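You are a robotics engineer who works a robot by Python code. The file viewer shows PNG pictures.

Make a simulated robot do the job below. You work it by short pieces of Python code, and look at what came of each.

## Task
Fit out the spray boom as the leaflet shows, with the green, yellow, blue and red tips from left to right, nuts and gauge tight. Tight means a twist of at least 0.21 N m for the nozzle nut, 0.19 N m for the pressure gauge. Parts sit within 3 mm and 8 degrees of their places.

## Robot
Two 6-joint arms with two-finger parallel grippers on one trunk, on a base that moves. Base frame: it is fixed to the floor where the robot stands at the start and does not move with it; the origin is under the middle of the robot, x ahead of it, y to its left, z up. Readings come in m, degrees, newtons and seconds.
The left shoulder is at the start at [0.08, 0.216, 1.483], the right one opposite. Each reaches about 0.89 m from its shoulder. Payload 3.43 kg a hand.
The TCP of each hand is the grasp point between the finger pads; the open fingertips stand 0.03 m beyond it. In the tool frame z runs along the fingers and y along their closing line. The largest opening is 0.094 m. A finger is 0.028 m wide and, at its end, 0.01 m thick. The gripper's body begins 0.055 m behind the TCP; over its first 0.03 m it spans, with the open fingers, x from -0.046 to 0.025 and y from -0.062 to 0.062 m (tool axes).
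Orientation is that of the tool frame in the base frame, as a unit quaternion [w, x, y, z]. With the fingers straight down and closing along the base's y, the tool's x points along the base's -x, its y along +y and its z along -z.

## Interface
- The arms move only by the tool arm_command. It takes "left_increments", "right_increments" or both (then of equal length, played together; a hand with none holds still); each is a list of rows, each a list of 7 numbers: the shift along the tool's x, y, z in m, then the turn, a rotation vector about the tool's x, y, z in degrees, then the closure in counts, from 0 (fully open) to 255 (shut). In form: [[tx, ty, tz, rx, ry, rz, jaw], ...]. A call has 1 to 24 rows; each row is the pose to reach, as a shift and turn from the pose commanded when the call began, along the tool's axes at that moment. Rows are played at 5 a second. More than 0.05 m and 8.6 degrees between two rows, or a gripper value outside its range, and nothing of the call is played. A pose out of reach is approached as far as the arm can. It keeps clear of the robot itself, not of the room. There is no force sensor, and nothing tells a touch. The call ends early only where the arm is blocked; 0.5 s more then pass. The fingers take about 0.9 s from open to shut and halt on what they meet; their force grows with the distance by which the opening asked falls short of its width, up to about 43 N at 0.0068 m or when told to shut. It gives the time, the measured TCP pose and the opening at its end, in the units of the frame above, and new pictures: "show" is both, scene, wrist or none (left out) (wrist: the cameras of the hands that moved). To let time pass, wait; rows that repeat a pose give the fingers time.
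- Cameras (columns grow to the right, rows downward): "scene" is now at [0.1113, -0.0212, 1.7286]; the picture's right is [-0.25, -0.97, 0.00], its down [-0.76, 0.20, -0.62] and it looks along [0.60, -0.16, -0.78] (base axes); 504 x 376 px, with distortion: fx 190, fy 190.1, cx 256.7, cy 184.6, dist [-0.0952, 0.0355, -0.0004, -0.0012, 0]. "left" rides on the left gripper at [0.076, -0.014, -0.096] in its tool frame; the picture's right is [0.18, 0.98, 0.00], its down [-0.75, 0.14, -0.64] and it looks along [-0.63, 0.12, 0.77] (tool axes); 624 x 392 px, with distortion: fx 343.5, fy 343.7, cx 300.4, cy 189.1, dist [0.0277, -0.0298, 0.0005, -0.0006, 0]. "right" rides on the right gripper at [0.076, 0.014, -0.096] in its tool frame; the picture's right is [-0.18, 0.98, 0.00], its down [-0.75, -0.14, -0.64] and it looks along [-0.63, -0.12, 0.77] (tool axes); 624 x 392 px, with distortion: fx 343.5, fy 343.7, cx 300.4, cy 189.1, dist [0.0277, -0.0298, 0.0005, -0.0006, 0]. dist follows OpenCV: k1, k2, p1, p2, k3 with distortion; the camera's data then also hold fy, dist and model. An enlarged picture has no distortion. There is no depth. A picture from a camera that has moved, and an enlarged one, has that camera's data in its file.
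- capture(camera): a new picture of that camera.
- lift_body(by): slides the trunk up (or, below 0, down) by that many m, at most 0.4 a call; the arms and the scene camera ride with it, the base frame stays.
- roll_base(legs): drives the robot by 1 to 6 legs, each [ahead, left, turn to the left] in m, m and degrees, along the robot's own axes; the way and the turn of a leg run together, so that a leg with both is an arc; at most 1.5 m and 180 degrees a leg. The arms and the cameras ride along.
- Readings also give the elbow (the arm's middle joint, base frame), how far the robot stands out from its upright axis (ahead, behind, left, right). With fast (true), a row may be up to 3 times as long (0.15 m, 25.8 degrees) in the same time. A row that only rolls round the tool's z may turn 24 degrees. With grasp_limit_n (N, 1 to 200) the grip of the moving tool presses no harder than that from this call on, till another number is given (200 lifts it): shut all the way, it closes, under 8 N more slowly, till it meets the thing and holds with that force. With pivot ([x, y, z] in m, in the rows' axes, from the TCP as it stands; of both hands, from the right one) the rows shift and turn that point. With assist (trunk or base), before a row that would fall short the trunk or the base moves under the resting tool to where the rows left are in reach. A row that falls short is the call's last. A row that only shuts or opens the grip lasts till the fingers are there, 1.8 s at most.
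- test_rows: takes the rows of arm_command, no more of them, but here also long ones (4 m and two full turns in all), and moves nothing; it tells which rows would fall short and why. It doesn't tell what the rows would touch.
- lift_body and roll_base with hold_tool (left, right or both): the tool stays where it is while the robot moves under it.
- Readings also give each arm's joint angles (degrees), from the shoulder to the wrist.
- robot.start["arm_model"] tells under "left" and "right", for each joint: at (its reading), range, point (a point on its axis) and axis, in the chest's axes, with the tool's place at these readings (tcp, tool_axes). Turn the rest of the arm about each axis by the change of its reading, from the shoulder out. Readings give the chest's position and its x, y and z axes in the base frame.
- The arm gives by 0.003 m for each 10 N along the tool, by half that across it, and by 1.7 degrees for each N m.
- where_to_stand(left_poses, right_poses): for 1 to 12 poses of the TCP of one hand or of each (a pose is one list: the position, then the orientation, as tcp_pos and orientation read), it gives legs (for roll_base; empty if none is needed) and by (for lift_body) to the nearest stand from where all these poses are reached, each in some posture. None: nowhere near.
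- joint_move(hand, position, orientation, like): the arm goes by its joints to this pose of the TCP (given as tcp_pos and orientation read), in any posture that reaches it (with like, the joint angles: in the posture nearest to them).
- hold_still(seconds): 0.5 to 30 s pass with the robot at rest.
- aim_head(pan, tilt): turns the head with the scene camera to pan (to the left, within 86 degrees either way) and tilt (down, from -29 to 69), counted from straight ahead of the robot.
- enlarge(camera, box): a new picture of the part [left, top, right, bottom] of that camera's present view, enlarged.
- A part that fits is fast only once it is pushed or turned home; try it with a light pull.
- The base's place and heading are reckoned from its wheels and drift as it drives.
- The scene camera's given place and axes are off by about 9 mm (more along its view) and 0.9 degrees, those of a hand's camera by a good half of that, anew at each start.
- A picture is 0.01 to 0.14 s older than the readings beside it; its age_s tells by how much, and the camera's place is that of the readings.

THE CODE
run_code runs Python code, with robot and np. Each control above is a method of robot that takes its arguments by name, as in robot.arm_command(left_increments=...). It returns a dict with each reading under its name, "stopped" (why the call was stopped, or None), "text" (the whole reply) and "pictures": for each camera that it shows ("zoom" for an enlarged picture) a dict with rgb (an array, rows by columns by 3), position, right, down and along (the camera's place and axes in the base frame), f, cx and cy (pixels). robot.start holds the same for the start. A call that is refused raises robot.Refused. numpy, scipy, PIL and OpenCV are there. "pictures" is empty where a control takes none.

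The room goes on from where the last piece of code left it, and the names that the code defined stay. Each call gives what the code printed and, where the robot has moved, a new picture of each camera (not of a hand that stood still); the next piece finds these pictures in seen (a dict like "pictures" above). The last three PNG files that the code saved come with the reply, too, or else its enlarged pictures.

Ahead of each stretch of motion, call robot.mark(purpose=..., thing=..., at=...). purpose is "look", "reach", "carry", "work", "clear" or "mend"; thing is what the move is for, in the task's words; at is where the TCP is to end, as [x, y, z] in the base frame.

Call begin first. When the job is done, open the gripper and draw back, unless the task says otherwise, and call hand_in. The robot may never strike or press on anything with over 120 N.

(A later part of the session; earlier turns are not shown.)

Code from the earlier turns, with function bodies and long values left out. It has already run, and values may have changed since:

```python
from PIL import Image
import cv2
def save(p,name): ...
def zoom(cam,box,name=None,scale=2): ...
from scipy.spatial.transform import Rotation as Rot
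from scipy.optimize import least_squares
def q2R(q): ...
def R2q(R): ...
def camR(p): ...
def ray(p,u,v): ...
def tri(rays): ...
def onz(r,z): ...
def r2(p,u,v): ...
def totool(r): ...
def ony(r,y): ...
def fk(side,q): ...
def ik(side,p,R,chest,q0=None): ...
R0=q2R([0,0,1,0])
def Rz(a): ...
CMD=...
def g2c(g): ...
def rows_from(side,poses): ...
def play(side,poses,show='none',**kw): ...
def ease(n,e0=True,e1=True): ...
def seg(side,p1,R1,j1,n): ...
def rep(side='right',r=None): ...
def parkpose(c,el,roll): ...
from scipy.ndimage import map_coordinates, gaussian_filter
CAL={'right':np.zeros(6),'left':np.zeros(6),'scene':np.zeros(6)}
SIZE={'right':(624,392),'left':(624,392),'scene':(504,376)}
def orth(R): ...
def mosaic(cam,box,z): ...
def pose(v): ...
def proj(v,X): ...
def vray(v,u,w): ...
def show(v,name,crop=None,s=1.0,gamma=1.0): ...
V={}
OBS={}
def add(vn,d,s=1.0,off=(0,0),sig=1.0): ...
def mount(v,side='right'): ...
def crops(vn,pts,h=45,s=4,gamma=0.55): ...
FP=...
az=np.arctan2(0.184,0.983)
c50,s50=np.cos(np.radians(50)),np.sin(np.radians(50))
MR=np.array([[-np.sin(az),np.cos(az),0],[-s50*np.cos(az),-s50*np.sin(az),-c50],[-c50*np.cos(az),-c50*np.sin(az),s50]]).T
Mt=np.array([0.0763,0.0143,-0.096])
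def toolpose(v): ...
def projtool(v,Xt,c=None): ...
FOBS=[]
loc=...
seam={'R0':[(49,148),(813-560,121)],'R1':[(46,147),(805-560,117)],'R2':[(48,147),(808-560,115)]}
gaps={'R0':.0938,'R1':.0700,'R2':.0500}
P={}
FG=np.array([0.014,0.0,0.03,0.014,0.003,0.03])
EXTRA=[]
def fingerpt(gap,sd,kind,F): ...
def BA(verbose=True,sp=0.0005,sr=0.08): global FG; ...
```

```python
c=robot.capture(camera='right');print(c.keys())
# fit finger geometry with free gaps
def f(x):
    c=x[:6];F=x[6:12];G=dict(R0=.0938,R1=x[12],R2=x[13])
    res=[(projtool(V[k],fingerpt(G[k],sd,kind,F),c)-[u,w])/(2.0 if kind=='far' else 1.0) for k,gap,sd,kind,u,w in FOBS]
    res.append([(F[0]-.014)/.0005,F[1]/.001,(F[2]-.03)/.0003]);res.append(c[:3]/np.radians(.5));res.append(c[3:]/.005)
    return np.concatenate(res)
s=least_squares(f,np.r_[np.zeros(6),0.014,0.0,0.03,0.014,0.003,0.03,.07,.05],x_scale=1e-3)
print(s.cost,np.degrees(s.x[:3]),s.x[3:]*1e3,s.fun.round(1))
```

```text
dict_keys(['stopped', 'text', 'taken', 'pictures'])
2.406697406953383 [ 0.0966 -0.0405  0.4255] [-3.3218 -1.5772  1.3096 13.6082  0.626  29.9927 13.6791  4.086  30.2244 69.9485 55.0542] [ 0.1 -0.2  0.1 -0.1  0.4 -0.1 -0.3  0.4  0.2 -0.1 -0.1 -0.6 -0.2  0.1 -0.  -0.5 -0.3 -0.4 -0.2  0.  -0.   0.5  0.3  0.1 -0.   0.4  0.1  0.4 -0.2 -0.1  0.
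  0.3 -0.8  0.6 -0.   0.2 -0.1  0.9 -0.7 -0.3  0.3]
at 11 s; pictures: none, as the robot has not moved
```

```python
G=dict(R0=.0938,R1=.0701,R2=.0551)
FOBS=[(k,G[k],sd,kind,u,w) for k,gap,sd,kind,u,w in FOBS]
for c in CAL: CAL[c]=np.zeros(6)
FG=np.array([0.014,0.0,0.03,0.014,0.003,0.03])
EXTRA=[lambda:(P['b3'][2]-P['b2'][2])/.0002,lambda:(P['b1'][2]-P['b2'][2])/.0002,lambda:(P['yellow'][2]-P['blue'][2])/.0002,lambda:(P['red'][2]-P['blue'][2])/.0002,lambda:(P['green'][2]-P['blue'][2])/.0002,
 lambda:[(P[k][2]-P['nutA'][2])/.0003 for k in ('nutB','nutC','nutD')],lambda:[(P[k][2]-P['cFL'][2])/.0003 for k in ('cFR',)],lambda:(P['sc1'][2]-P['sc2'][2])/.0003,
 lambda:np.cross(P['b2']-P['b1'],P['b3']-P['b1'])[2]/.14/.0002,lambda:np.cross(P['b3']-P['b1'],P['g']-P['b1'])[2]/.28/.0002]
P['b3']=onz(vray(V['S2'],*OBS[('S2','b3')][:2]),0.968);P['g']=onz(vray(V['S2'],*OBS[('S2','g')][:2]),0.968)
BA(2)
for k in ('R0','R1','R2'):
    p_,R_=toolpose(V[k]);print(k,p_,V[k]['read']['right_tcp_pos'],Rot.from_matrix(R_@R0.T).as_rotvec(degrees=True))
```

```text
cost 22.06316986763573 329
right [ 0.4  -0.12  0.4 ] [-3.1 -0.8  1.5] +- [0.31 0.13 0.07] [0.4 0.8 0.8]
left [ 0.   -0.04  0.3 ] [ 2.4  0.6 -1.5] +- [0.12 0.13 0.33] [1.6 1.5 2.3]
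scene [ 0.19 -0.05 -0.6 ] [6.5 4.9 4.7] +- [0.35 0.25 0.14] [4.1 5.2 2.5]
FG [13.554   0.5757 29.98   13.6769  4.0066 30.1088]
L0 [ 0.   -0.    0.01] [ 0.  0. -0.] rms 0.75 []
R0 [-0.04 -0.01  0.03] [0.1 0.4 0.2] rms 0.21 []
R1 [0.05 0.01 0.02] [ 0.1 -0.4 -0.3] rms 0.35 []
R2 [-0.   -0.01 -0.02] [-0.1 -0.   0. ] rms 0.2 []
S0 [ 0.    0.01 -0.01] [ 0.1 -0.   0. ] rms 0.53 []
S2 [-0.   -0.01  0.01] [-0.  0. -0.] rms 0.42 []
b1 [ 0.8461 -0.0035  0.9565] [1.2 1.1 1.3]
b2 [ 0.8424 -0.1429  0.9565] [1.  1.  1.3]
b3 [ 0.8388 -0.2822  0.9565] [1.1 0.8 1.3]
blue [ 0.6743 -0.218   0.8863] [0.7 0.4 1. ]
cFL [0.7514 0.0942 0.8704] [1.  1.1 1.1]
cFR [ 0.7353 -0.5153  0.8703] [0.9 1.  1.1]
g [ 0.8406 -0.2125  0.9485] [1.1 0.8 1.8]
gauge [ 0.7035 -0.4546  0.9039] [0.7 0.7 1.1]
green [0.6849 0.0225 0.8863] [0.8 0.8 1. ]
nutA [ 0.6775 -0.1702  0.8925] [0.7 0.4 0.9]
nutB [ 0.6523 -0.2606  0.8924] [0.7 0.4 1. ]
nutC [ 0.6981 -0.3045  0.8925] [0.7 0.5 0.9]
nutD [ 0.6571 -0.3685  0.8926] [0.7 0.6 1. ]
or1 [0.7162 0.06   0.8967] [0.8 0.9 1. ]
or2 [ 0.7129 -0.0593  0.8969] [0.8 0.6 1.1]
red [ 0.7013 -0.3928  0.8863] [0.8 0.6 1. ]
s2 [0.6471 0.0029 0.8835] [0.9 1.  1.2]
s3 [ 0.6459 -0.0575  0.8834] [0.7 0.6 1.2]
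s4 [ 0.6442 -0.1171  0.8837] [0.7 0.5 1.2]
sc1 [ 0.8105 -0.0718  0.8652] [1.  0.7 1.2]
sc2 [ 0.8031 -0.3522  0.8652] [0.9 0.6 1.2]
wh1 [ 0.7149 -0.      0.8965] [0.8 0.7 1.1]
wh2 [ 0.7117 -0.1198  0.8962] [0.8 0.6 1.1]
yellow [ 0.654  -0.3168  0.8863] [0.7 0.5 1. ]
R0 [ 0.7076 -0.4118  1.0001] [0.7079, -0.4111, 0.9999] [ 0.1063 -0.0044  0.074 ]
R1 [ 0.6759 -0.2598  0.9874] [0.6762, -0.2602, 0.988] [-0.2053  0.0508  0.0156]
R2 [ 0.6762 -0.07    0.9845] [0.6766, -0.0705, 0.9855] [-0.0379  0.2029 -0.0729]
at 11 s; pictures: none, as the robot has not moved
```

```python
def snap(cam,X,half=0.02,z=6):
    """mosaic around the 3D point X (half size in m)"""
    p=robot.capture(camera=cam)['pictures'][cam]
    v=dict(cam=cam,position=np.array(p['position']),R=orth(camR(p)),dev=np.zeros(6))
    o,R=pose(v);Xs=np.atleast_2d(np.array(X,float));Y=(Xs-o)@R
    K=np.array([[p['f'],0,p['cx']],[0,p['fy'],p['cy']],[0,0,1]])
    pts=np.concatenate([Y+[a*half,b*half,0] for a in(-1,1) for b in(-1,1)])
    uv=cv2.projectPoints(pts,np.zeros(3),np.zeros(3),K,np.array(p['dist']))[0][:,0]
    W,H=SIZE[cam];lo=np.clip(uv.min(0),0,[W,H]);hi=np.clip(uv.max(0),0,[W,H])
    return mosaic(cam,[lo[0],lo[1],hi[0],hi[1]],z)
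def rectify(v,O,e1,e2,a0,a1,b0,b1,ppm):
    a=np.arange(a0,a1,1/ppm);b=np.arange(b1,b0,-1/ppm)
    X=np.array(O)+(a[None,:,None]*np.array(e1)+b[:,None,None]*np.array(e2))/1000
    uv=proj(v,X).astype(np.float32)
    return cv2.remap(v['rgb'],uv[...,0],uv[...,1],cv2.INTER_CUBIC)
def gam(im,g): return (255*(im/255.)**g).astype(np.uint8)
def grid(im,a0,a1,b0,b1,ppm,step=5,lines=True):
    im=im.copy();ov=im.copy()
    for a in range(int(np.ceil(a0)),int(a1)+1):
        x=int(round((a-a0)*ppm));cv2.line(im,(x,0),(x,8 if a%step==0 else 4),(255,0,255),1)
        if a%step==0 and lines: cv2.line(ov,(x,0),(x,im.shape[0]),(0,255,255),1)
    for b in range(int(np.ceil(b0)),int(b1)+1):
        y=int(round((b1-b)*ppm));cv2.line(im,(0,y),(8 if b%step==0 else 4,y),(255,0,255),1)
        if b%step==0:
            cv2.putText(im,str(b),(10,y+4),0,.38,(255,0,255),1)
            if lines: cv2.line(ov,(0,y),(im.shape[1],y),(0,255,255),1)
    return cv2.addWeighted(im,.75,ov,.25,0) if lines else im
def side(v,O,w,b0,b1,ppm=10,g=.6,lines=True):
    o,_=pose(v);d=np.array(O)-o;d[2]=0;d/=np.linalg.norm(d);e1=np.cross(d,[0,0,1.])
    return grid(gam(rectify(v,O,e1,[0,0,1.],-w,w,b0,b1,ppm),g),-w,w,b0,b1,ppm,lines=lines)
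def top(v,O,w,ppm=10,g=.6,lines=False):
    return grid(gam(rectify(v,O,[0,-1.,0],[1.,0,0],-w,w,-w,w,ppm),g),-w,w,-w,w,ppm,lines=lines)
def sheet(ims,name,cols=None):
    cols=cols or len(ims);rows=[]
    for i in range(0,len(ims),cols):
        h=max(x.shape[0] for x in ims[i:i+cols]);rows.append(np.hstack([np.pad(x,((0,h-x.shape[0]),(0,3),(0,0))) for x in ims[i:i+cols]]))
    w=max(x.shape[1] for x in rows);Image.fromarray(np.vstack([np.pad(x,((0,3),(0,w-x.shape[1]),(0,0))) for x in rows])).save(name)
ZT=0.8704
def base(n,z=None): return np.array([P[n][0],P[n][1],ZT if z is None else z])
Lz=mosaic('left',[170,60,285,190],6);Lb=mosaic('left',[320,65,385,170],6)
sheet([side(Lz,base('or1'),12,-6,32,12),side(Lz,base('green'),12,-6,32,12),side(Lz,base('s2'),12,-6,32,12),side(Lz,base('nutA'),20,-6,32,12)],'a.png')
sheet([side(Lb,P['b1'],18,-35,8,12),side(Lz,base('gauge'),30,-6,42,10)],'b.png')
```

```text
at 11 s; pictures: a.png, b.png
```

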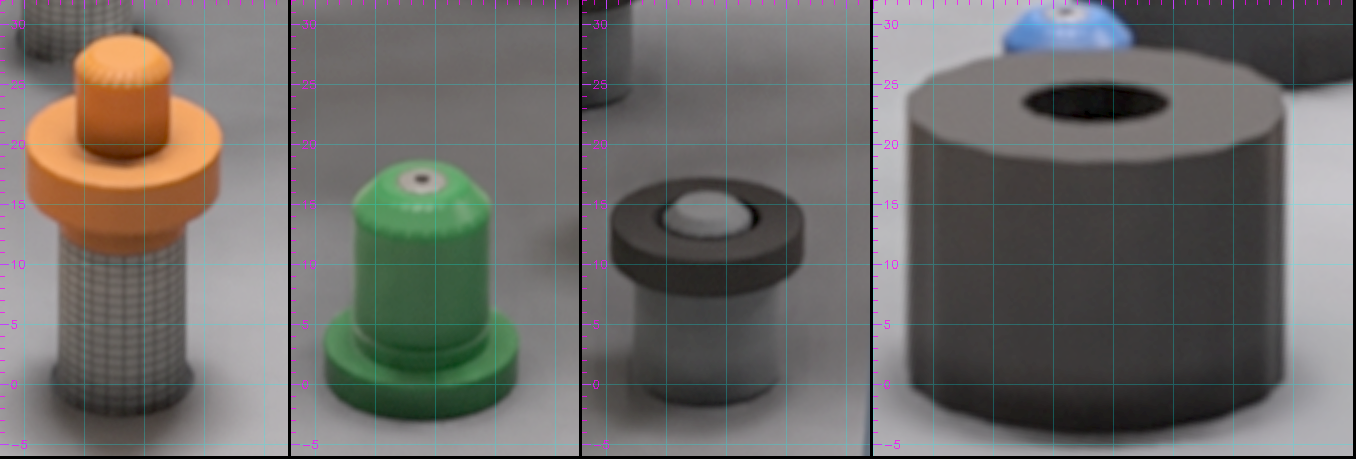

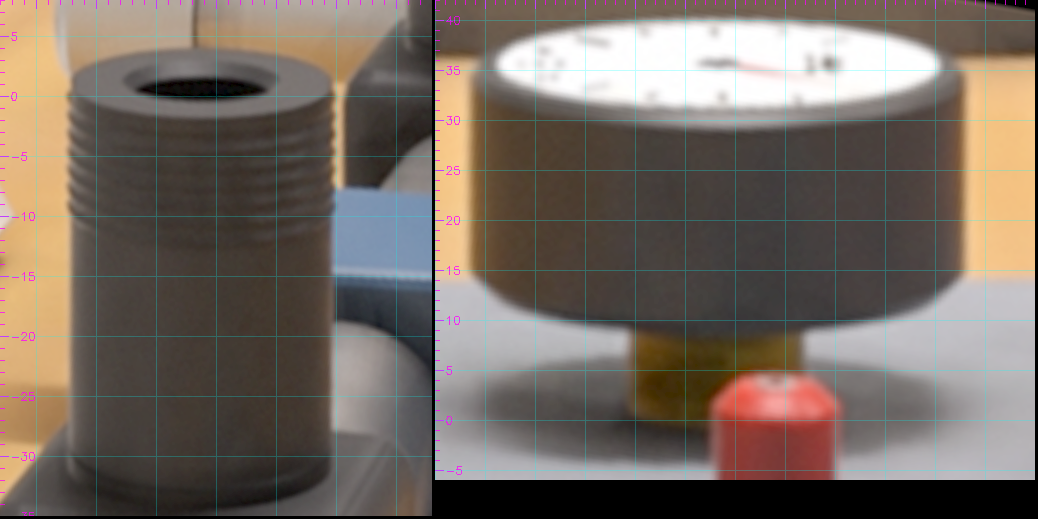

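```python
def circfit(v,X,rads,search=3.0,ppm=10,arc=None,free_r=True):
    """fit concentric horizontal circles (rads in mm, or (r,dz mm)) around X; returns centre on X's plane, scale, score"""
    X=np.array(X,float); th=np.radians(np.arange(0,360,4.0)); 
    rr=[(r,0.) if np.isscalar(r) else r for r in rads]
    if arc is not None: th=np.radians(np.arange(arc[0],arc[1],4.0))
    Gs=[]
    w=max(r[0] for r in rr)+search+3
    for r in rr:
        im=rectify(v,X+[0,0,r[1]/1000],[1.,0,0],[0,-1.,0],-w,w,-w,w,ppm).astype(np.float32)
        im=np.sqrt(im+4)
        sg=max(1.2,0.7*ppm*1000*np.linalg.norm(X-pose(v)[0])/v['f'])
        Gs.append((gaussian_filter(im,(sg,sg,0),order=(0,1,0)),gaussian_filter(im,(sg,sg,0),order=(1,0,0))))
    def g(i,x,y,t):  # radial gradient at mm coords
        c=[(y+w)*ppm,(x+w)*ppm];s=0
        for k in range(3):
            s=s+(map_coordinates(Gs[i][0][...,k],c,order=1)*np.cos(t)+map_coordinates(Gs[i][1][...,k],c,order=1)*np.sin(t))**2
        return np.sqrt(s)
    d=np.arange(-search,search+.01,0.2);DX,DY=np.meshgrid(d,d,indexing='ij');sc=0
    for i,r in enumerate(rr):
        t=th if len(r)<3 else np.radians(np.arange(r[2][0],r[2][1],4.0))
        sc=sc+np.sqrt(g(i,DX[...,None]+r[0]*np.cos(t),DY[...,None]+r[0]*np.sin(t),t)).sum(-1)
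    k=np.unravel_index(sc.argmax(),sc.shape);c=np.array([DX[k],DY[k]]);R=np.array([r[0] for r in rr],float)
    for win in (0.6,0.4):
        pts=[]
        for i,r in enumerate(rr):
            t=th if len(r)<3 else np.radians(np.arange(r[2][0],r[2][1],4.0))
            ds=np.arange(-win,win+.001,0.025)
            G_=g(i,c[0]+(R[i]+ds[None])*np.cos(t)[:,None],c[1]+(R[i]+ds[None])*np.sin(t)[:,None],t[:,None])
            j=G_.argmax(1);m=G_.max(1);ok=(j>0)&(j<len(ds)-1)&(m>0.25*np.percentile(m,60))
            for tt,jj in zip(t[ok],j[ok]): pts.append((i,c[0]+(R[i]+ds[jj])*np.cos(tt),c[1]+(R[i]+ds[jj])*np.sin(tt)))
        pts=np.array(pts);ii=pts[:,0].astype(int);R0_=np.array([r[0] for r in rr],float)
        f=lambda x:np.r_[np.hypot(pts[:,1]-x[0],pts[:,2]-x[1])-x[2:][ii],(x[2:]-R0_)*(0.3 if free_r else 30)]
        s=least_squares(f,np.r_[c,R],loss='cauchy',f_scale=0.07);c=s.x[:2];R=s.x[2:]
    inl=(np.abs(s.fun[:len(pts)])<0.12).sum()
    C=X+np.r_[c,0]/1000
    return C,R,inl
def overlay(v,C,circ,w=14,ppm=10,g=.6):
    im=top(v,C,w,ppm,g)
    o,_=pose(v)
    for r in circ:
        r,dz=(r,0) if np.isscalar(r) else r[:2]
        for t in np.radians(np.arange(0,360,10)):
            Q=C+np.array([r*np.cos(t),r*np.sin(t),dz])/1000;Q=o+(Q-o)*(C[2]-o[2])/(Q[2]-o[2]);d=(Q-C)*1000
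            cv2.circle(im,(int(round((w-d[1])*ppm)),int(round((w-d[0])*ppm))),1,(255,0,0) if im.mean((0,1))[0]<im.mean((0,1))[2]+8 else (0,0,255),-1)
    cv2.drawMarker(im,(w*ppm,w*ppm),(0,255,0),0,9,1)
    return im
OFF=np.array([0.0012,0.0,-0.0005])   # true minus commanded position
def goto(p,R=None,j=None,n=6,**kw):
    R=CMD['right'][1] if R is None else R; j=CMD['right'][2] if j is None else j
    ps=[(a,b,j) for a,b,_ in seg('right',np.array(p)-OFF,R,j,n)]
    return play('right',ps,**kw)
hov=np.array([P['or1'][0],P['or1'][1],0.943])
robot.mark(purpose='reach',thing='orange strainer',at=[float(hov[0]),float(hov[1]),0.922])
p0=CMD['right'][0]; s_=ease(8)
ps=[(np.r_[(p0+(hov-OFF-p0)*s)[:2],p0[2]+(hov[2]-OFF[2]-p0[2])*s**2],R0,g2c(0.03)) for s in s_]
play('right',ps);rep()
V['R3']=mosaic('right',[0,0,624,275],3)
show(V['R3'],'a.png',s=.75)
print(toolpose(V['R3'])[0])
ims=[]
for vn in ('R2','R3'):
    C,R,n=circfit(V[vn],base('or1',ZT+.020),[8]);print(vn,C,R,n);ims.append(overlay(V[vn],C,[R[0],(4,0),(4,5.3)]))
    C,R,n=circfit(V[vn],base('wh1',ZT+.020),[8]);print(vn,C,R,n);ims.append(overlay(V[vn],C,[R[0]]))
sheet(ims,'b.png')
```

```text
t 12.8 pos [0.7157 0.0593 0.9431] d(mm) [ 0.7 -0.7 -0.4] dR [ 0.    0.34 -0.11] gap 0.0301 q [-33.5, 23.7, 0.0, 69.9, 0.1, -93.7, 33.7] chest [0.2215, -0.0008, 1.4838]
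[0.7157 0.0602 0.9418]
R2 [0.7167 0.0603 0.8904] [8.1508] 72
R2 [0.7151 0.0006 0.8904] [8.1774] 77
R3 [0.7158 0.0609 0.8904] [8.0675] 85
R3 [0.7142 0.0014 0.8904] [8.0968] 83
at 13 s; pictures: scene, right, a.png, b.png
```

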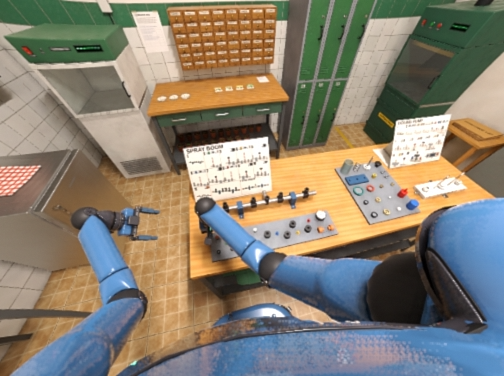

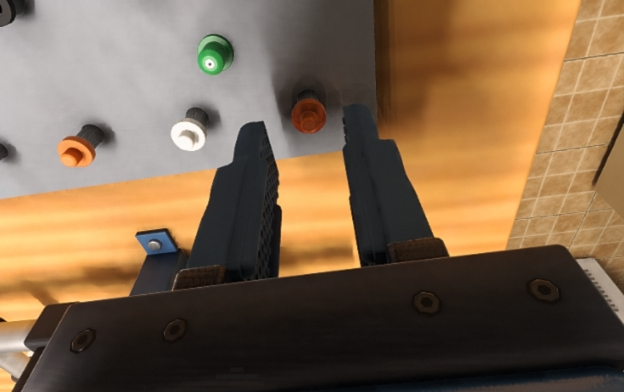

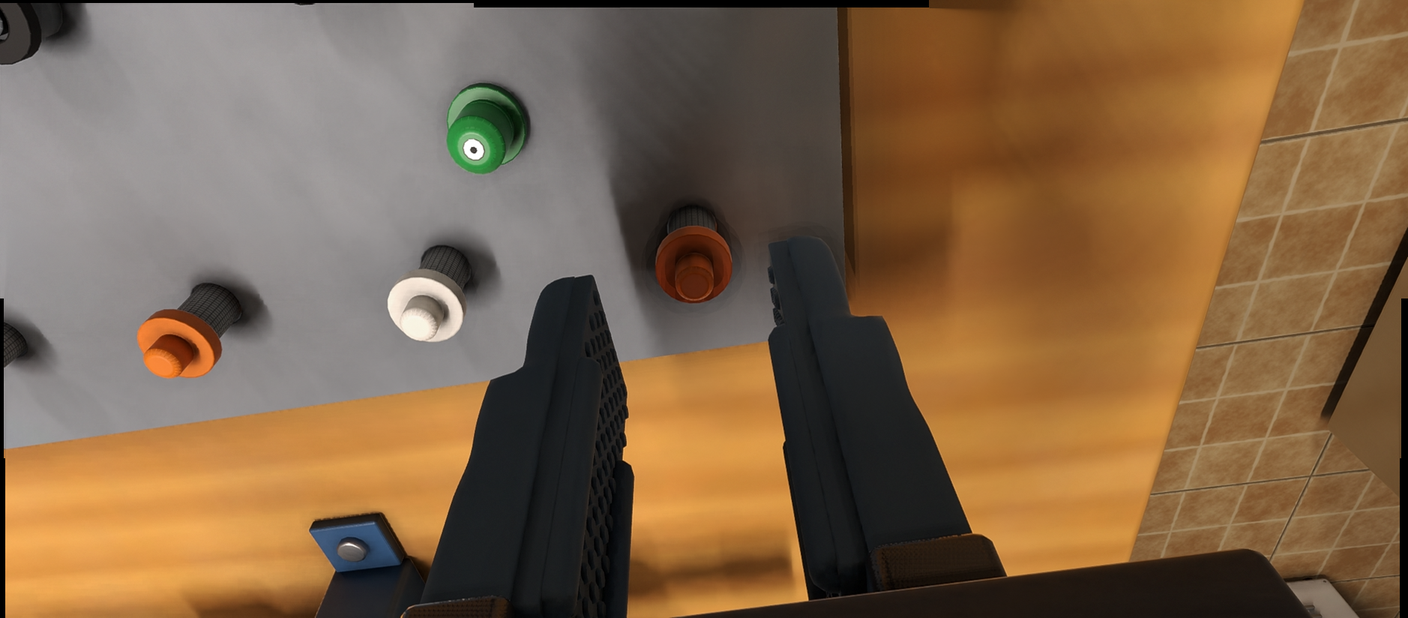

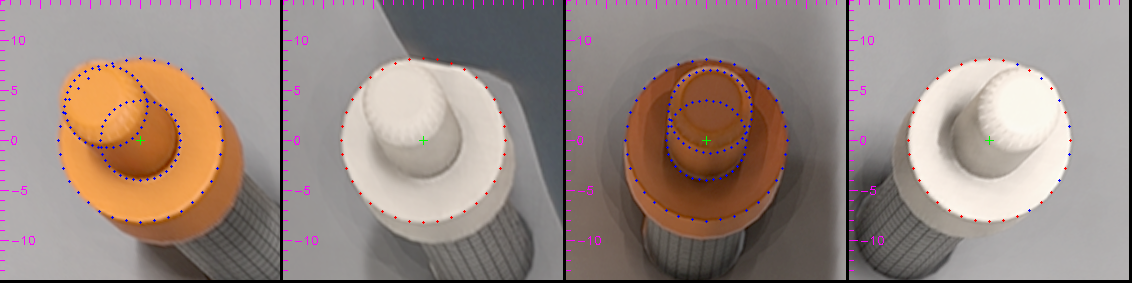

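```python
def obs(vn,name,X,rads,sig=0.5,mininl=40,**kw):
    C,R,n=circfit(V[vn],X,rads,**kw)
    if n>=mininl:
        OBS[(vn,name)]=(*proj(V[vn],C),sig)
        if name not in P: P[name]=np.array(C)
    print(vn,name,C.round(4),R.round(2),n)
    return C,R,n
V['L1']=Lz
for vn,ns in dict(R1=['wh2'],R2=['or1','wh1','or2'],R3=['or1','wh1','or2']).items():
    for n in ns: obs(vn,n+'f',base(n,ZT+.020),[8])
for vn,ns in dict(R0=['red'],R1=['red','yellow','blue'],R2=['blue','green'],R3=['green']).items():
    for n in ns: obs(vn,n,P[n],[2.0],search=2)
for vn,ns in dict(R2=['s3','s4']).items():
    for n in ns: obs(vn,n+'f',base(n,ZT+.013),[8,4.3])
add('R3',dict(sc1=(352,549)),s=.75,sig=1.3)
add('L0',dict(or1f=(450.5,213),wh1f=(478,300),or2f=(499,363),wh2f=(516,413)),sig=2)
EXTRA+= [lambda:[(P[k+'f'][2]-P['or1f'][2])/.0002 for k in ('wh1','or2','wh2')],lambda:np.concatenate([(P[k+'f'][:2]-P[k][:2])/.0004 for k in ('or1','wh1','or2','wh2','s3','s4')]),lambda:[(P[k+'f'][2]-P['cFL'][2]-.013)/.0005 for k in ('s3','s4')]]
BA(2)
p_,R_=toolpose(V['R3']);print(p_,CMD['right'][0],Rot.from_matrix(R_@R0.T).as_rotvec(degrees=True))
```

```text
R1 wh2f [ 0.7121 -0.1196  0.8904] [8.19] 77
R2 or1f [0.7167 0.0603 0.8904] [8.15] 72
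R2 wh1f [0.7151 0.0006 0.8904] [8.18] 77
R2 or2f [ 0.7136 -0.0593  0.8904] [8.16] 82
R3 or1f [0.7158 0.0609 0.8904] [8.07] 85
R3 wh1f [0.7142 0.0014 0.8904] [8.1] 83
R3 or2f [ 0.7126 -0.058   0.8904] [8.08] 69
R0 red [ 0.7014 -0.3929  0.8863] [2.14] 90
R1 red [ 0.7012 -0.3927  0.8863] [2.06] 89
R1 yellow [ 0.654  -0.317   0.8863] [1.89] 88
R1 blue [ 0.6743 -0.218   0.8863] [2.19] 90
R2 blue [ 0.6742 -0.2179  0.8863] [2.01] 89
R2 green [0.6848 0.0224 0.8863] [2.1] 90
R3 green [0.684  0.023  0.8863] [1.94] 90
R2 s3f [ 0.6458 -0.0575  0.8834] [8.18 4.58] 152
R2 s4f [ 0.6443 -0.1174  0.8834] [8.07 4.46] 130
cost 30.633712699575995 400
right [ 0.47 -0.15  0.37] [-3.  -0.7  1.6] +- [0.27 0.1  0.06] [0.3 0.7 0.8]
left [-0.   -0.07  0.2 ] [ 2.7  0.  -1.4] +- [0.11 0.13 0.29] [1.4 1.4 1.8]
scene [ 0.08 -0.03 -0.63] [6.  3.3 4.6] +- [0.33 0.22 0.13] [3.7 5.  2.1]
FG [13.5419  0.562  29.9893 13.6573  3.9976 30.1322]
L0 [-0.   -0.    0.01] [ 0.  0. -0.] rms 1.2 [('or1f', array([1.1, 5.1]))]
R0 [-0.02 -0.02  0.03] [-0.   0.3  0.2] rms 0.23 []
R1 [0.07 0.01 0.01] [ 0.1 -0.5 -0.2] rms 0.33 []
R2 [ 0.03  0.01 -0.02] [-0.1 -0.2  0.1] rms 0.35 []
R3 [-0.06  0.   -0.02] [ 0.   0.4 -0.1] rms 0.48 []
S0 [ 0.    0.01 -0.01] [ 0.1 -0.   0.1] rms 0.51 []
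S2 [-0.   -0.01  0.  ] [-0.  0. -0.] rms 0.42 []
b1 [ 0.8461 -0.0033  0.9558] [1.  0.9 1.2]
b2 [ 0.8425 -0.1428  0.9558] [0.8 1.  1.2]
b3 [ 0.8389 -0.2823  0.9558] [1.  0.8 1.2]
blue [ 0.6742 -0.218   0.8858] [0.6 0.3 0.8]
cFL [0.7513 0.0943 0.8699] [0.8 0.6 0.9]
cFR [ 0.7352 -0.5156  0.8699] [0.8 0.9 1. ]
g [ 0.8407 -0.2125  0.9478] [0.9 0.8 1.7]
gauge [ 0.7034 -0.4548  0.9036] [0.7 0.7 1. ]
green [0.6847 0.0226 0.8858] [0.6 0.4 0.8]
nutA [ 0.6774 -0.1702  0.8921] [0.6 0.4 0.9]
nutB [ 0.6522 -0.2607  0.892 ] [0.6 0.4 0.9]
nutC [ 0.698  -0.3045  0.8921] [0.7 0.4 0.9]
nutD [ 0.657  -0.3687  0.8922] [0.6 0.6 0.9]
or1 [0.7163 0.0604 0.896 ] [0.7 0.5 0.9]
or1f [0.7167 0.0607 0.8896] [0.6 0.5 0.9]
or2 [ 0.7132 -0.0592  0.8961] [0.7 0.4 1. ]
or2f [ 0.7136 -0.0591  0.8896] [0.6 0.3 0.9]
red [ 0.7013 -0.393   0.8858] [0.7 0.5 0.8]
s2 [0.647  0.003  0.8832] [0.8 0.9 1.1]
s3 [ 0.6457 -0.0574  0.883 ] [0.6 0.4 1. ]
s3f [ 0.6457 -0.0574  0.8829] [0.6 0.3 1. ]
s4 [ 0.6441 -0.1172  0.8832] [0.6 0.4 1.1]
s4f [ 0.6441 -0.1174  0.883 ] [0.6 0.4 1. ]
sc1 [ 0.8102 -0.0717  0.8645] [0.8 0.4 1. ]
sc2 [ 0.8031 -0.3523  0.8645] [0.8 0.6 1.1]
wh1 [0.715  0.0003 0.8959] [0.7 0.4 0.9]
wh1f [0.7151 0.0008 0.8896] [0.6 0.4 0.9]
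wh2 [ 0.7119 -0.1195  0.8953] [0.7 0.5 1. ]
wh2f [ 0.7122 -0.1193  0.8896] [0.6 0.5 0.9]
yellow [ 0.6539 -0.3171  0.8858] [0.6 0.4 0.9]
[0.716  0.0601 0.9422] [0.715  0.06   0.9435] [ 0.0075  0.2081 -0.0531]
at 13 s; pictures: none, as the robot has not moved
```

```python
ZT=0.8699
OFF=p_-CMD['right'][0]
tgt=P['or1f']+[0,0,0.031]
ps=[(a,b,g2c(0.03)) for a,b,_ in seg('right',tgt-OFF,R0,0,3)]
ps+= [(ps[-1][0],R0,g2c(0.03)),(ps[-1][0],R0,255)]
play('right',ps,grasp_limit_n=12);rep()
vr=snap('right',P['or1f'],0.02);vl=snap('left',P['or1f'],0.025)
show(vr,'a.png',gamma=.6);sheet([side(vl,base('or1f'),25,-6,42,10)],'b.png')
print(toolpose(vr)[0])
```

```text
t 15.9 pos [0.7176 0.0606 0.922 ] d(mm) [ 2.  -0.1  0.1] dR [ 0.    0.34 -0.11] gap 0.0067 q [-33.4, 24.3, 0.0, 65.1, 0.2, -89.6, 33.6] chest [0.2216, -0.0008, 1.4838]
[0.7179 0.0597 0.9221]
at 16 s; pictures: scene, right, a.png, b.png
```

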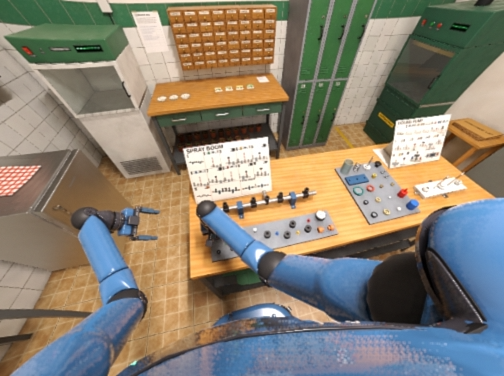

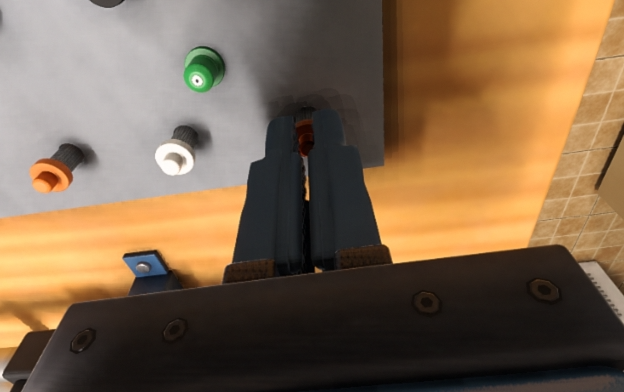

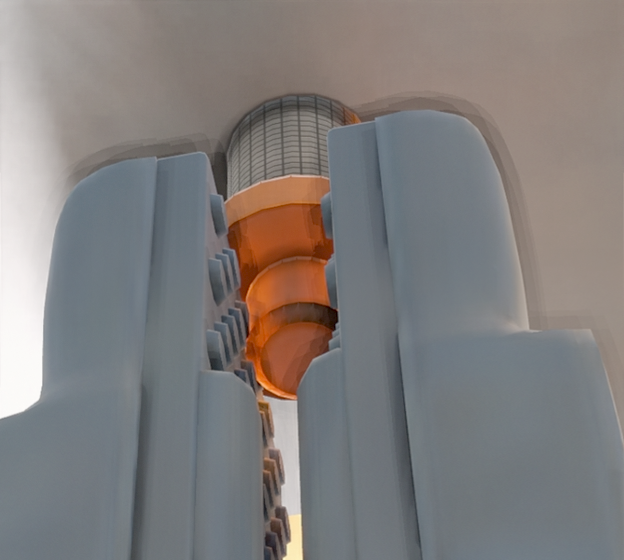

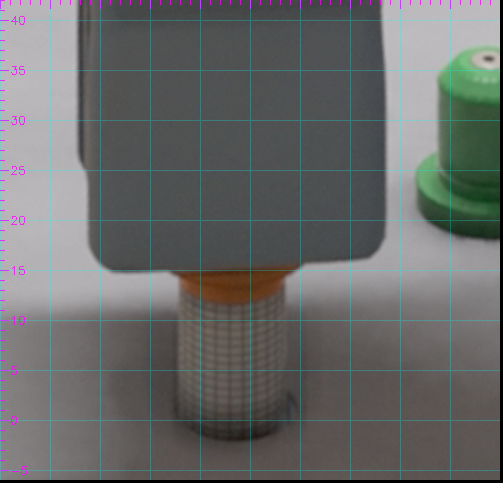

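```python
LM={'green':[2.0],'blue':[2.0],'yellow':[2.0],'red':[2.0],'wh1f':[8.1],'or2f':[8.1],'wh2f':[8.1],'s3f':[8.1,4.5],'s4f':[8.1,4.5]}
def visible(v,X,m=12):
    uv=proj(v,X);h,w=v['rgb'].shape[:2];return m<uv[0]<w-m and m<uv[1]<h-m
def pnp(v,pairs,sp=.0005,sr=.08):
    def f(x):
        v['dev']=x
        return np.r_[np.concatenate([(proj(v,X)-uv)/(0.5*v['f']/1030) for X,uv in pairs]),x[:3]/np.radians(sr),x[3:]/sp]
    s=least_squares(f,np.zeros(6),x_scale=1e-3,loss='soft_l1');v['dev']=s.x;return s
def locate(v,names=None,quiet=False):
    pairs=[];used=[]
    for n in names or LM:
        if not visible(v,P[n],25): continue
        try: C,R,k=circfit(v,P[n],LM[n],search=2.5)
        except Exception as e: continue
        if k>=60*len(LM[n]): pairs.append((P[n],proj(v,C)));used.append(n)
    if pairs:
        s=pnp(v,pairs)
        if not quiet: print('used',used,'res',s.fun[:-6].round(1),'dev',np.degrees(s.x[:3]).round(2),(s.x[3:]*1e3).round(1))
    p,R=toolpose(v)
    if not quiet: print('tool',p,'true-cmd',((p-CMD['right'][0])*1e3).round(1),Rot.from_matrix(R@CMD['right'][1].T).as_rotvec(degrees=True).round(2))
    return p,R
v=mosaic('right',[0,0,624,275],3);V['R4']=v
p_,R_=locate(v)
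vr['dev']=v['dev']
C,R,n=circfit(vr,P['or1f'],[(8.1,0,(150,200))],free_r=False);print(C,n)
sheet([overlay(vr,P['or1f'],[8,(4,0),(4,4.5),(5.2,-19.7)],ppm=20)],'a.png')
```

```text
used ['green', 'wh1f', 'or2f'] res [-0.3 -0.3 -0.1  0.1  0.6  0.1] dev [ 0.03  0.13 -0.02] [ 0.1 -1.2  0.6]
tool [0.7174 0.0602 0.9208] true-cmd [ 1.7 -0.5 -1. ] [ 0.06  0.38 -0.07]
[0.7152 0.0606 0.8896] 9
at 16 s; pictures: a.png
```

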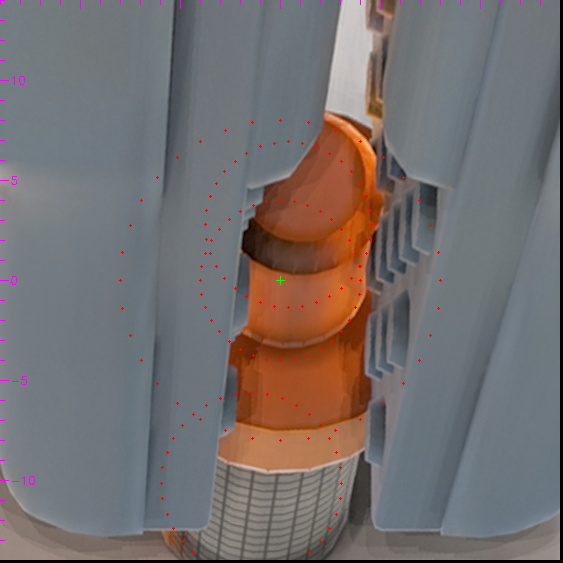

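```python
def curve(pts,n=200):
    pts=np.array(pts,float);t=np.linspace(0,1,n)[:,None];B=[p[None] for p in pts]
    while len(B)>1: B=[(1-t)*a+t*b for a,b in zip(B[:-1],B[1:])]
    return B[0]
def route(p1,R1=None,j=None,up=0.02,down=0.0,z0=None,z1=None,step=0.035,jfun=None,maxrot=8.0,first=0.006):
    """rows (true frame -> commanded) : straight up, smooth arc, straight down"""
    p0,Ra,j0=CMD['right'];R1=Ra if R1 is None else R1;j=j0 if j is None else j
    p1=np.array(p1,float)-OFF;a=p0+[0,0,up];b=p1+[0,0,down]
    z0=max(a[2],b[2])+0.0 if z0 is None else z0; z1=max(a[2],b[2])+0.015 if z1 is None else z1
    C=curve([a,[a[0],a[1],z0],[b[0],b[1],z1],b])
    path=np.vstack([[p0],C,[p1]]);d=np.r_[0,np.cumsum(np.linalg.norm(np.diff(path,axis=0),axis=1))];L=d[-1]
    sa,sb=d[1],d[-2]
    rv=Rot.from_matrix(R1@Ra.T).as_rotvec(degrees=True) if not isinstance(R1,tuple) else None
    if isinstance(R1,tuple): rv=np.array([0,0,R1[0]]);
    ang=np.linalg.norm(rv)
    ss=np.linspace(0,L,600)
    u=np.clip((ss-sa)/max(sb-sa,1e-6),0,1);w=0.6*u+0.4*(0.5-0.5*np.cos(np.pi*u))
    vmax=np.minimum(step,np.minimum(np.sqrt(first**2+2*0.009*ss),np.sqrt(first**2+2*0.009*(L-ss))))
    dw=np.gradient(w,ss)*ang; vmax=np.minimum(vmax,maxrot/np.maximum(dw,1e-9))
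    T=np.r_[0,np.cumsum(np.diff(ss)/((vmax[1:]+vmax[:-1])/2))];n=int(np.ceil(T[-1]));out=[]
    for k in range(1,n+1):
        s=np.interp(k*T[-1]/n,T,ss);p=np.array([np.interp(s,d,path[:,i]) for i in range(3)])
        out.append((p,Rot.from_rotvec(rv*np.interp(s,ss,w),degrees=True).as_matrix()@Ra,j if jfun is None else jfun(s,L)))
    return out
def run(ps,**kw):
    """test, then play (in calls of 24 rows at most)"""
    k=int(np.ceil(len(ps)/24));chunks=[ps[i*len(ps)//k:(i+1)*len(ps)//k] for i in range(k)]
    for c in chunks:
        t=robot.test_rows(right_increments=rows_from('right',c))['text']
        if 'every row is in reach' not in t: raise RuntimeError(t)
        r=play('right',c,**kw)
    rep();return r
OFF=p_-CMD['right'][0]
hov=P['b1']+[0,0,0.072]
robot.mark(purpose='carry',thing='orange strainer',at=[float(x) for x in P['b1']+[0,0,0.034]])
ps=route(hov,up=0.022,z0=1.02,z1=1.05);print(len(ps),np.array([p for p,_,_ in ps]))
run(ps)
vr=snap('right',[P['b1'],P['b1']+[0,0,0.04]],0.02);vl=snap('left',[P['b1'],P['b1']+[0,0,0.04]],0.025)
show(vr,'a.png',gamma=.6);sheet([side(vl,P['b1'],25,-15,52,10)],'b.png')
print(toolpose(vr)[0])
```

```text
9 [[ 0.7156  0.0607  0.9319]
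 [ 0.7159  0.0605  0.9503]
 [ 0.7238  0.0566  0.9756]
 [ 0.7439  0.0467  1.0002]
 [ 0.7697  0.034   1.0178]
 [ 0.7978  0.0201  1.0296]
 [ 0.8214  0.0085  1.0349]
 [ 0.8379  0.0003  1.0346]
 [ 0.8444 -0.0028  1.0288]]
t 18.2 pos [ 0.8442 -0.0022  1.029 ] d(mm) [-0.2  0.6  0.2] dR [ 0.11  0.   -0.11] gap 0.0072 q [-21.3, 40.7, 0.0, 56.4, 0.0, -97.0, 21.4] chest [0.2218, -0.0007, 1.4838]
[ 0.8452 -0.0024  1.0285]
at 18 s; pictures: scene, right, a.png, b.png
```

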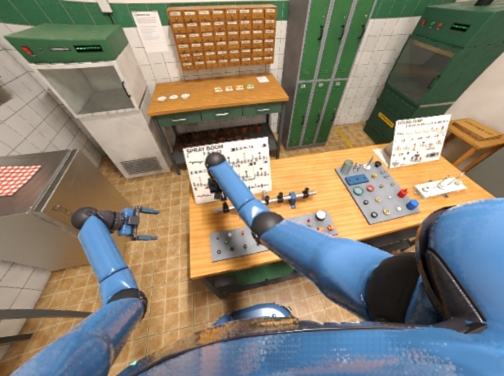

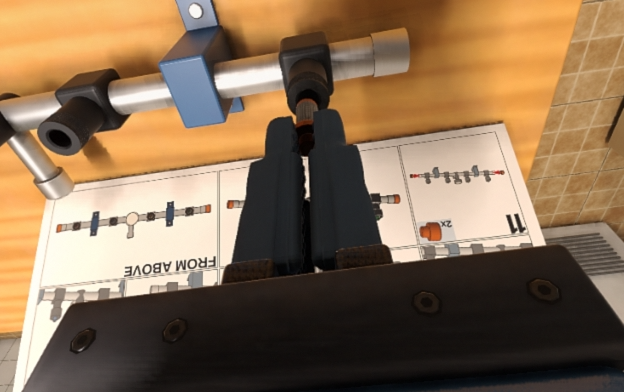

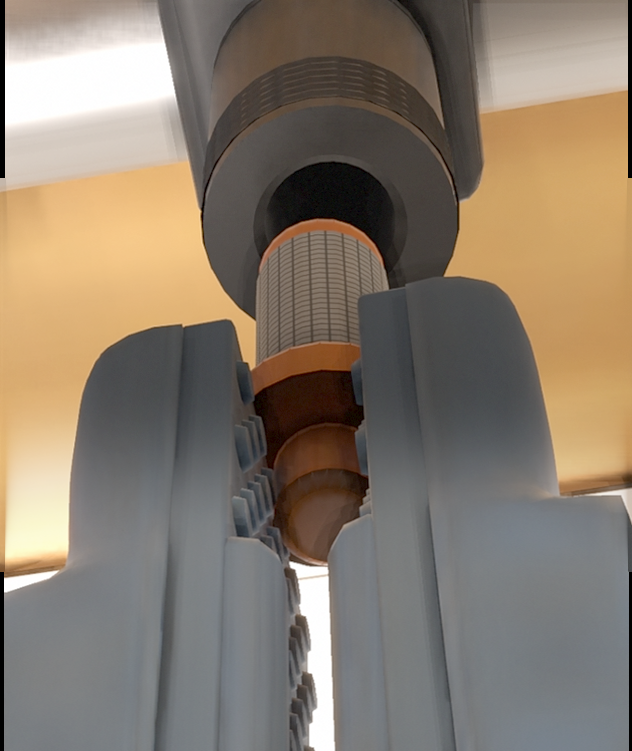

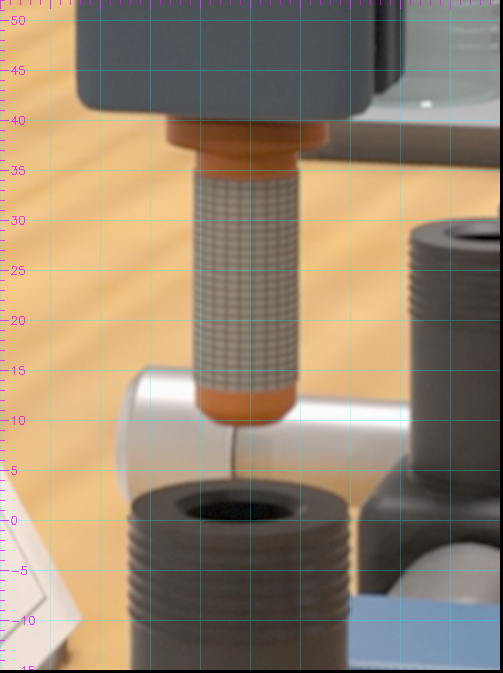

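```python
def e1of(v,O):
    o,_=pose(v);d=np.array(O)-o;d[2]=0;d/=np.linalg.norm(d);return np.cross(d,[0,0,1.])
def edges(v,O,r,z0,z1,search=3.0,ppm=20,tol=0.6):
    """centre offset (mm along e1) and radius of an upright cylinder between heights z0,z1 (mm over O)"""
    e1=e1of(v,O);w=r+search+2
    im=np.sqrt(rectify(v,O,e1,[0,0,1.],-w,w,z0,z1,ppm).astype(np.float32)+4).mean(0)
    sg=max(1.0,0.5*ppm*1000*np.linalg.norm(np.array(O)-pose(v)[0])/v['f'])
    g=np.sqrt((gaussian_filter(im,(sg,0),order=(1,0))**2).sum(1));a=np.arange(len(g))/ppm-w
    best=(-1,)
    for c in np.arange(-search,search,0.025):
        rs=np.arange(r-tol,r+tol,0.025);s=np.sqrt(np.interp(c-rs,a,g))+np.sqrt(np.interp(c+rs,a,g));k=s.argmax()
        if s[k]>best[0]: best=(s[k],c,rs[k])
    return round(best[1],2),round(best[2],2)
B=P['b1']
print('L nozzle',edges(vl,B,11,-25,-14),edges(vl,B,11,-9,-1),'strainer',edges(vl,B,5.2,14,20),edges(vl,B,5.2,26,33),e1of(vl,B))
C,R,n=circfit(vr,B,[(11,0,(60,300)),(6.5,0,(90,270))]);print(C,R,n)
print('R nozzle',edges(vr,B,11,-25,-14),'strainer',edges(vr,B,5.2,12,18),edges(vr,B,5.2,20,24),e1of(vr,B),(C-B)@e1of(vr,B)*1e3)
sheet([side(vr,B,16,-30,45,8),overlay(vr,C,[R[0],R[1]],ppm=14)],'a.png')
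```

```text
L nozzle (np.float64(-1.13), np.float64(10.78)) (np.float64(-1.13), np.float64(11.03)) strainer (np.float64(-0.48), np.float64(5.28)) (np.float64(-0.43), np.float64(5.28)) [-0.9775 -0.2109  0.    ]
[ 0.846  -0.0016  0.9558] [11.181   6.4571] 69
R nozzle (np.float64(-1.78), np.float64(11.08)) strainer (np.float64(-2.43), np.float64(5.18)) (np.float64(1.15), np.float64(4.75)) [-0.154  -0.9881  0.    ] -1.631720478125023
at 18 s; pictures: a.png
```

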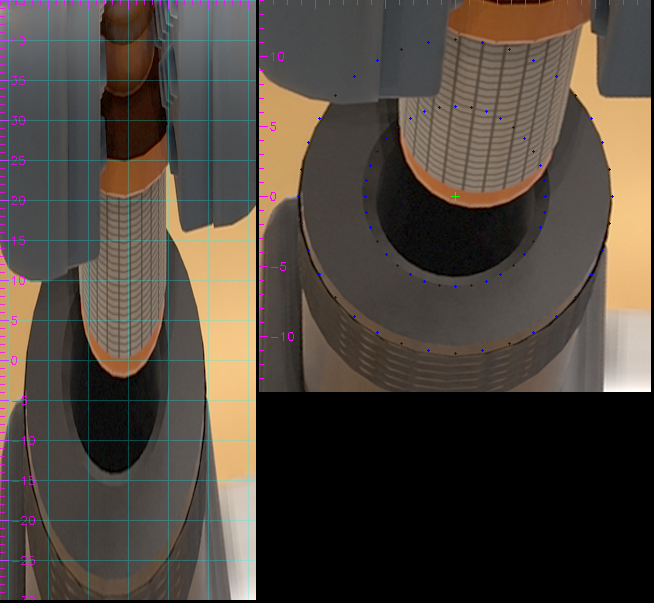

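```python
V['R5']=mosaic('right',[0,0,450,230],3)
obs('R5','b1',P['b1'],[(11,0,(60,300)),(6.5,0,(90,270))])
C,R,n=obs('R5','b2',P['b2'],[11,6.5],search=4)
for vn in ('S0','S2'):
    for n_ in ('b1','b2','b3','b4'):
        if (vn,n_) in OBS:
            X=P[n_] if n_ in P else onz(vray(V[vn],*OBS[(vn,n_)][:2]),P['b1'][2])
            obs(vn,n_,X,[11],search=2,sig=.4)
for vn in ('R2','R3','R5','R1'): pass
EXTRA+=[lambda:[(P['b4'][2]-P['b1'][2])/.0002,np.cross(P['b3']-P['b1'],P['b4']-P['b1'])[2]/.28/.0002],lambda:((P['b1']+P['b4']-P['b2']-P['b3'])/.0004),lambda:((P['b2']+P['b3']-2*P['g'])[:2]/.0006)]
sheet([overlay(V['R5'],C,[R[0],R[1]]),top(V['R5'],P['sc1'],14),top(V['R3'],P['sc1'],14),top(V['R2'],P['sc1'],14),top(V['R0'],P['sc2'],14)],'a.png')
```

```text
R5 b1 [ 0.8459 -0.0017  0.9558] [11.14  6.41] 68
R5 b2 [ 0.8426 -0.1423  0.9558] [11.01  6.7 ] 136
S0 b1 [ 0.847  -0.0028  0.9558] [10.89] 66
S0 b2 [ 0.8431 -0.1429  0.9558] [10.87] 69
S0 b3 [ 0.8392 -0.2832  0.9558] [10.88] 67
S2 b3 [ 0.8392 -0.2827  0.9558] [10.83] 66
S2 b4 [ 0.8353 -0.4229  0.9558] [10.8] 67
at 18 s; pictures: a.png
```

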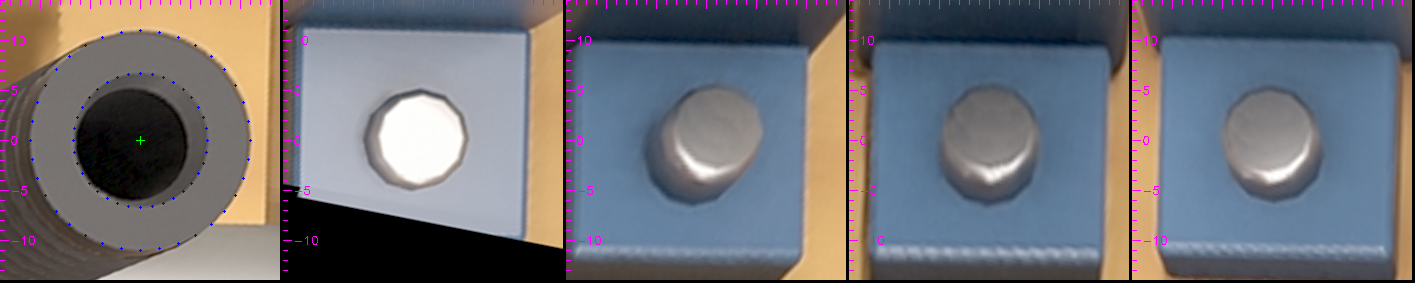

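```python
for vn,n_ in [('R5','sc1'),('R3','sc1'),('R2','sc1'),('R1','sc1'),('R0','sc2'),('R2','sc2')]:
    obs(vn,n_+'t',P[n_]+[0,0,.0013],[4.2],search=1.5,sig=.8)
    OBS.pop((vn,n_),None)
EXTRA+=[lambda:np.r_[(P['sc1t']-P['sc1']-[0,0,.0013])/.0005,(P['sc2t']-P['sc2']-[0,0,.0013])/.0005]]
BA(1)
for n_ in ('b1','b2','g','b3','b4','sc1t','sc2t','cFL','or1f'): print(n_,P[n_])
p_,R_=toolpose(V['R5']);print(p_,(p_-CMD['right'][0])*1e3,Rot.from_matrix(R_@R0.T).as_rotvec(degrees=True))
```

```text
R5 sc1t [ 0.8103 -0.071   0.8658] [4.16] 79
R3 sc1t [ 0.8098 -0.0715  0.8658] [4.28] 59
R2 sc1t [ 0.8096 -0.0717  0.8658] [4.29] 53
R1 sc1t [ 0.8101 -0.0718  0.8658] [4.18] 54
R0 sc2t [ 0.8027 -0.3523  0.8658] [4.26] 59
R2 sc2t [ 0.8031 -0.352   0.8658] [4.13] 57
cost 33.12582272083526 436
right [ 0.51 -0.17  0.35] [-3.  -0.6  1.7] +- [0.23 0.09 0.05] [0.3 0.6 0.8]
left [ 0.01 -0.02  0.28] [ 2.   0.1 -1.7] +- [0.11 0.12 0.24] [1.2 1.3 1.5]
scene [ 0.08  0.11 -0.75] [3.3 3.7 5. ] +- [0.31 0.2  0.11] [3.2 4.8 1.8]
FG [13.5374  0.5625 29.9894 13.6554  3.997  30.1266]
L0 [ 0.   -0.    0.01] [ 0.  0. -0.] rms 1.2 [('or1f', array([1.3, 5. ]))]
R0 [-0.05 -0.01  0.02] [-0.   0.4  0.1] rms 0.25 []
R1 [ 0.07  0.01 -0.03] [ 0.2 -0.5 -0.2] rms 0.31 []
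R2 [ 0.02  0.02 -0.03] [ 0.1 -0.3  0. ] rms 0.32 []
R3 [-0.04  0.02 -0.02] [ 0.1  0.3 -0.1] rms 0.12 []
R5 [ 0.01 -0.03  0.03] [-0.3  0.1  0.1] rms 0.14 []
S0 [ 0.    0.01 -0.02] [ 0.  -0.   0.1] rms 0.54 []
S2 [-0.   -0.    0.01] [-0.  0. -0.] rms 0.4 []
b1 [ 0.8457 -0.0021  0.9562]
b2 [ 0.8423 -0.1424  0.9563]
g [ 0.8406 -0.2123  0.9477]
b3 [ 0.8389 -0.2823  0.9563]
b4 [ 0.8355 -0.4226  0.9562]
sc1t [ 0.8101 -0.0716  0.8653]
sc2t [ 0.8032 -0.3523  0.8655]
cFL [0.7511 0.0945 0.8698]
or1f [0.7166 0.0609 0.8895]
[ 0.8452 -0.0029  1.0284] [ 0.7826 -0.0052 -0.4055] [ 0.0442  0.0417 -0.0581]
at 18 s; pictures: none, as the robot has not moved
```

```python
def rel(d,n=3,j=None,lat_first=True,**kw):
    p0,R,j0=CMD['right'];d=np.array(d,float)/1000;j=j0 if j is None else j;ps=[]
    for i,s in enumerate(ease(n)):
        l=min(1,(i+1)/max(1,n//2)) if lat_first else s
        ps.append((p0+np.array([d[0]*l,d[1]*l,d[2]*s]),R,j))
    return ps
run(rel([0.5,0.9,-18],4))
vr=snap('right',[P['b1'],P['b1']+[0,0,0.02]],0.02);vl=snap('left',[P['b1'],P['b1']+[0,0,0.02]],0.025)
B=P['b1']
print('L nozzle',edges(vl,B,11,-9,-1),'strainer',edges(vl,B,5.2,6,10),edges(vl,B,5.2,11,15))
C,R,n=circfit(vr,B,[(11.1,0,(100,260)),(6.5,0,(120,240))]);print(C,R,n,toolpose(vr)[0])
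sheet([overlay(vr,C,[R[0],R[1]],ppm=14),side(vl,P['b1'],20,-15,32,10)],'a.png')
```

```text
t 19.3 pos [ 0.8471 -0.0012  1.0112] d(mm) [2.2 0.7 0.4] dR [ 0.    0.   -0.11] gap 0.0072 q [-21.4, 41.1, 0.0, 52.3, -0.1, -93.5, 21.5] chest [0.2217, -0.0007, 1.4838]
L nozzle (np.float64(-1.25), np.float64(11.0)) strainer (np.float64(-1.65), np.float64(5.25)) (np.float64(-1.65), np.float64(5.25))
[ 0.8449 -0.0022  0.9562] [11.2178  6.8857] 56 [ 0.8452 -0.0018  1.0101]
at 19 s; pictures: scene, right, a.png
```

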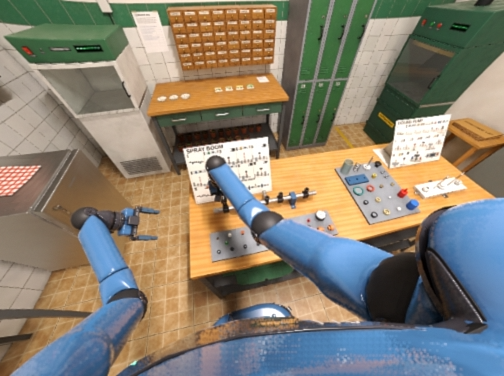

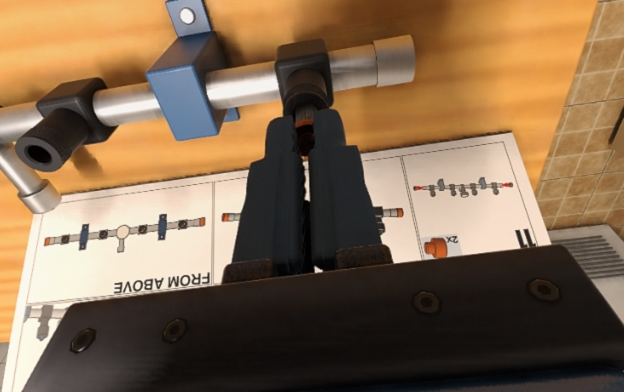

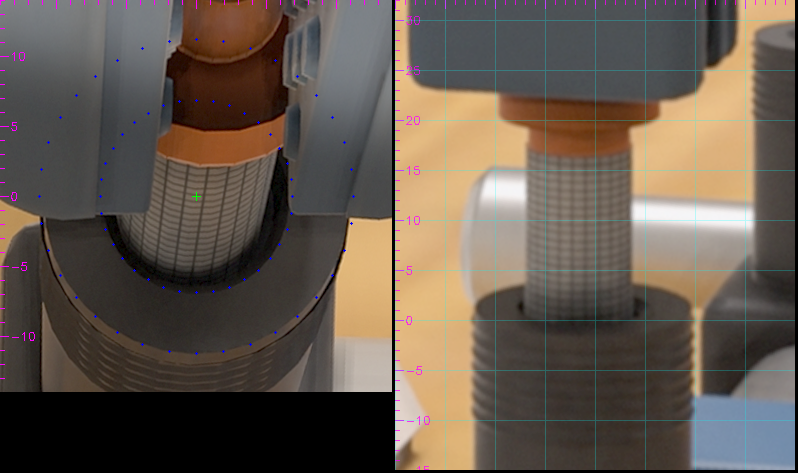

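```python
ps=rel([-0.3,0,-19.8],4);ps+=[ps[-1],(ps[-1][0],R0,g2c(0.030))]
run(ps)
vr=snap('right',[P['b1'],P['b1']+[0,0,0.01]],0.02);vl=snap('left',[P['b1'],P['b1']+[0,0,0.01]],0.025)
C,R,n=circfit(vr,B,[(11.1,0,(100,260))]);print(C,R,n,toolpose(vr)[0])
C2,R2,n=circfit(vr,B+[0,0,.003],[8.1]);print(C2,R2,n)
sheet([overlay(vr,C,[R[0],(8,3),(4,3)],ppm=14),side(vl,P['b1'],20,-15,22,10)],'a.png')
print(onz(vray(V['S0'],*OBS[('S0','s1')][:2]),P['s2'][2]),P['s2'],P['s3'],P['s4'])
```

```text
t 21.2 pos [ 0.8456 -0.0033  0.9903] d(mm) [ 1.  -1.4 -0.7] dR [ 0.    0.   -0.11] gap 0.0301 q [-21.3, 41.3, 0.0, 48.4, -0.1, -89.7, 21.5] chest [0.2218, -0.0006, 1.4838]
[ 0.8469 -0.0024  0.9562] [11.5639] 27 [ 0.8453 -0.0029  0.9907]
[ 0.8467 -0.002   0.9592] [8.3082] 64
[0.6488 0.0629 0.883 ] [0.6468 0.0031 0.883 ] [ 0.6456 -0.0573  0.8829] [ 0.644  -0.1171  0.883 ]
at 21 s; pictures: scene, right, a.png
```

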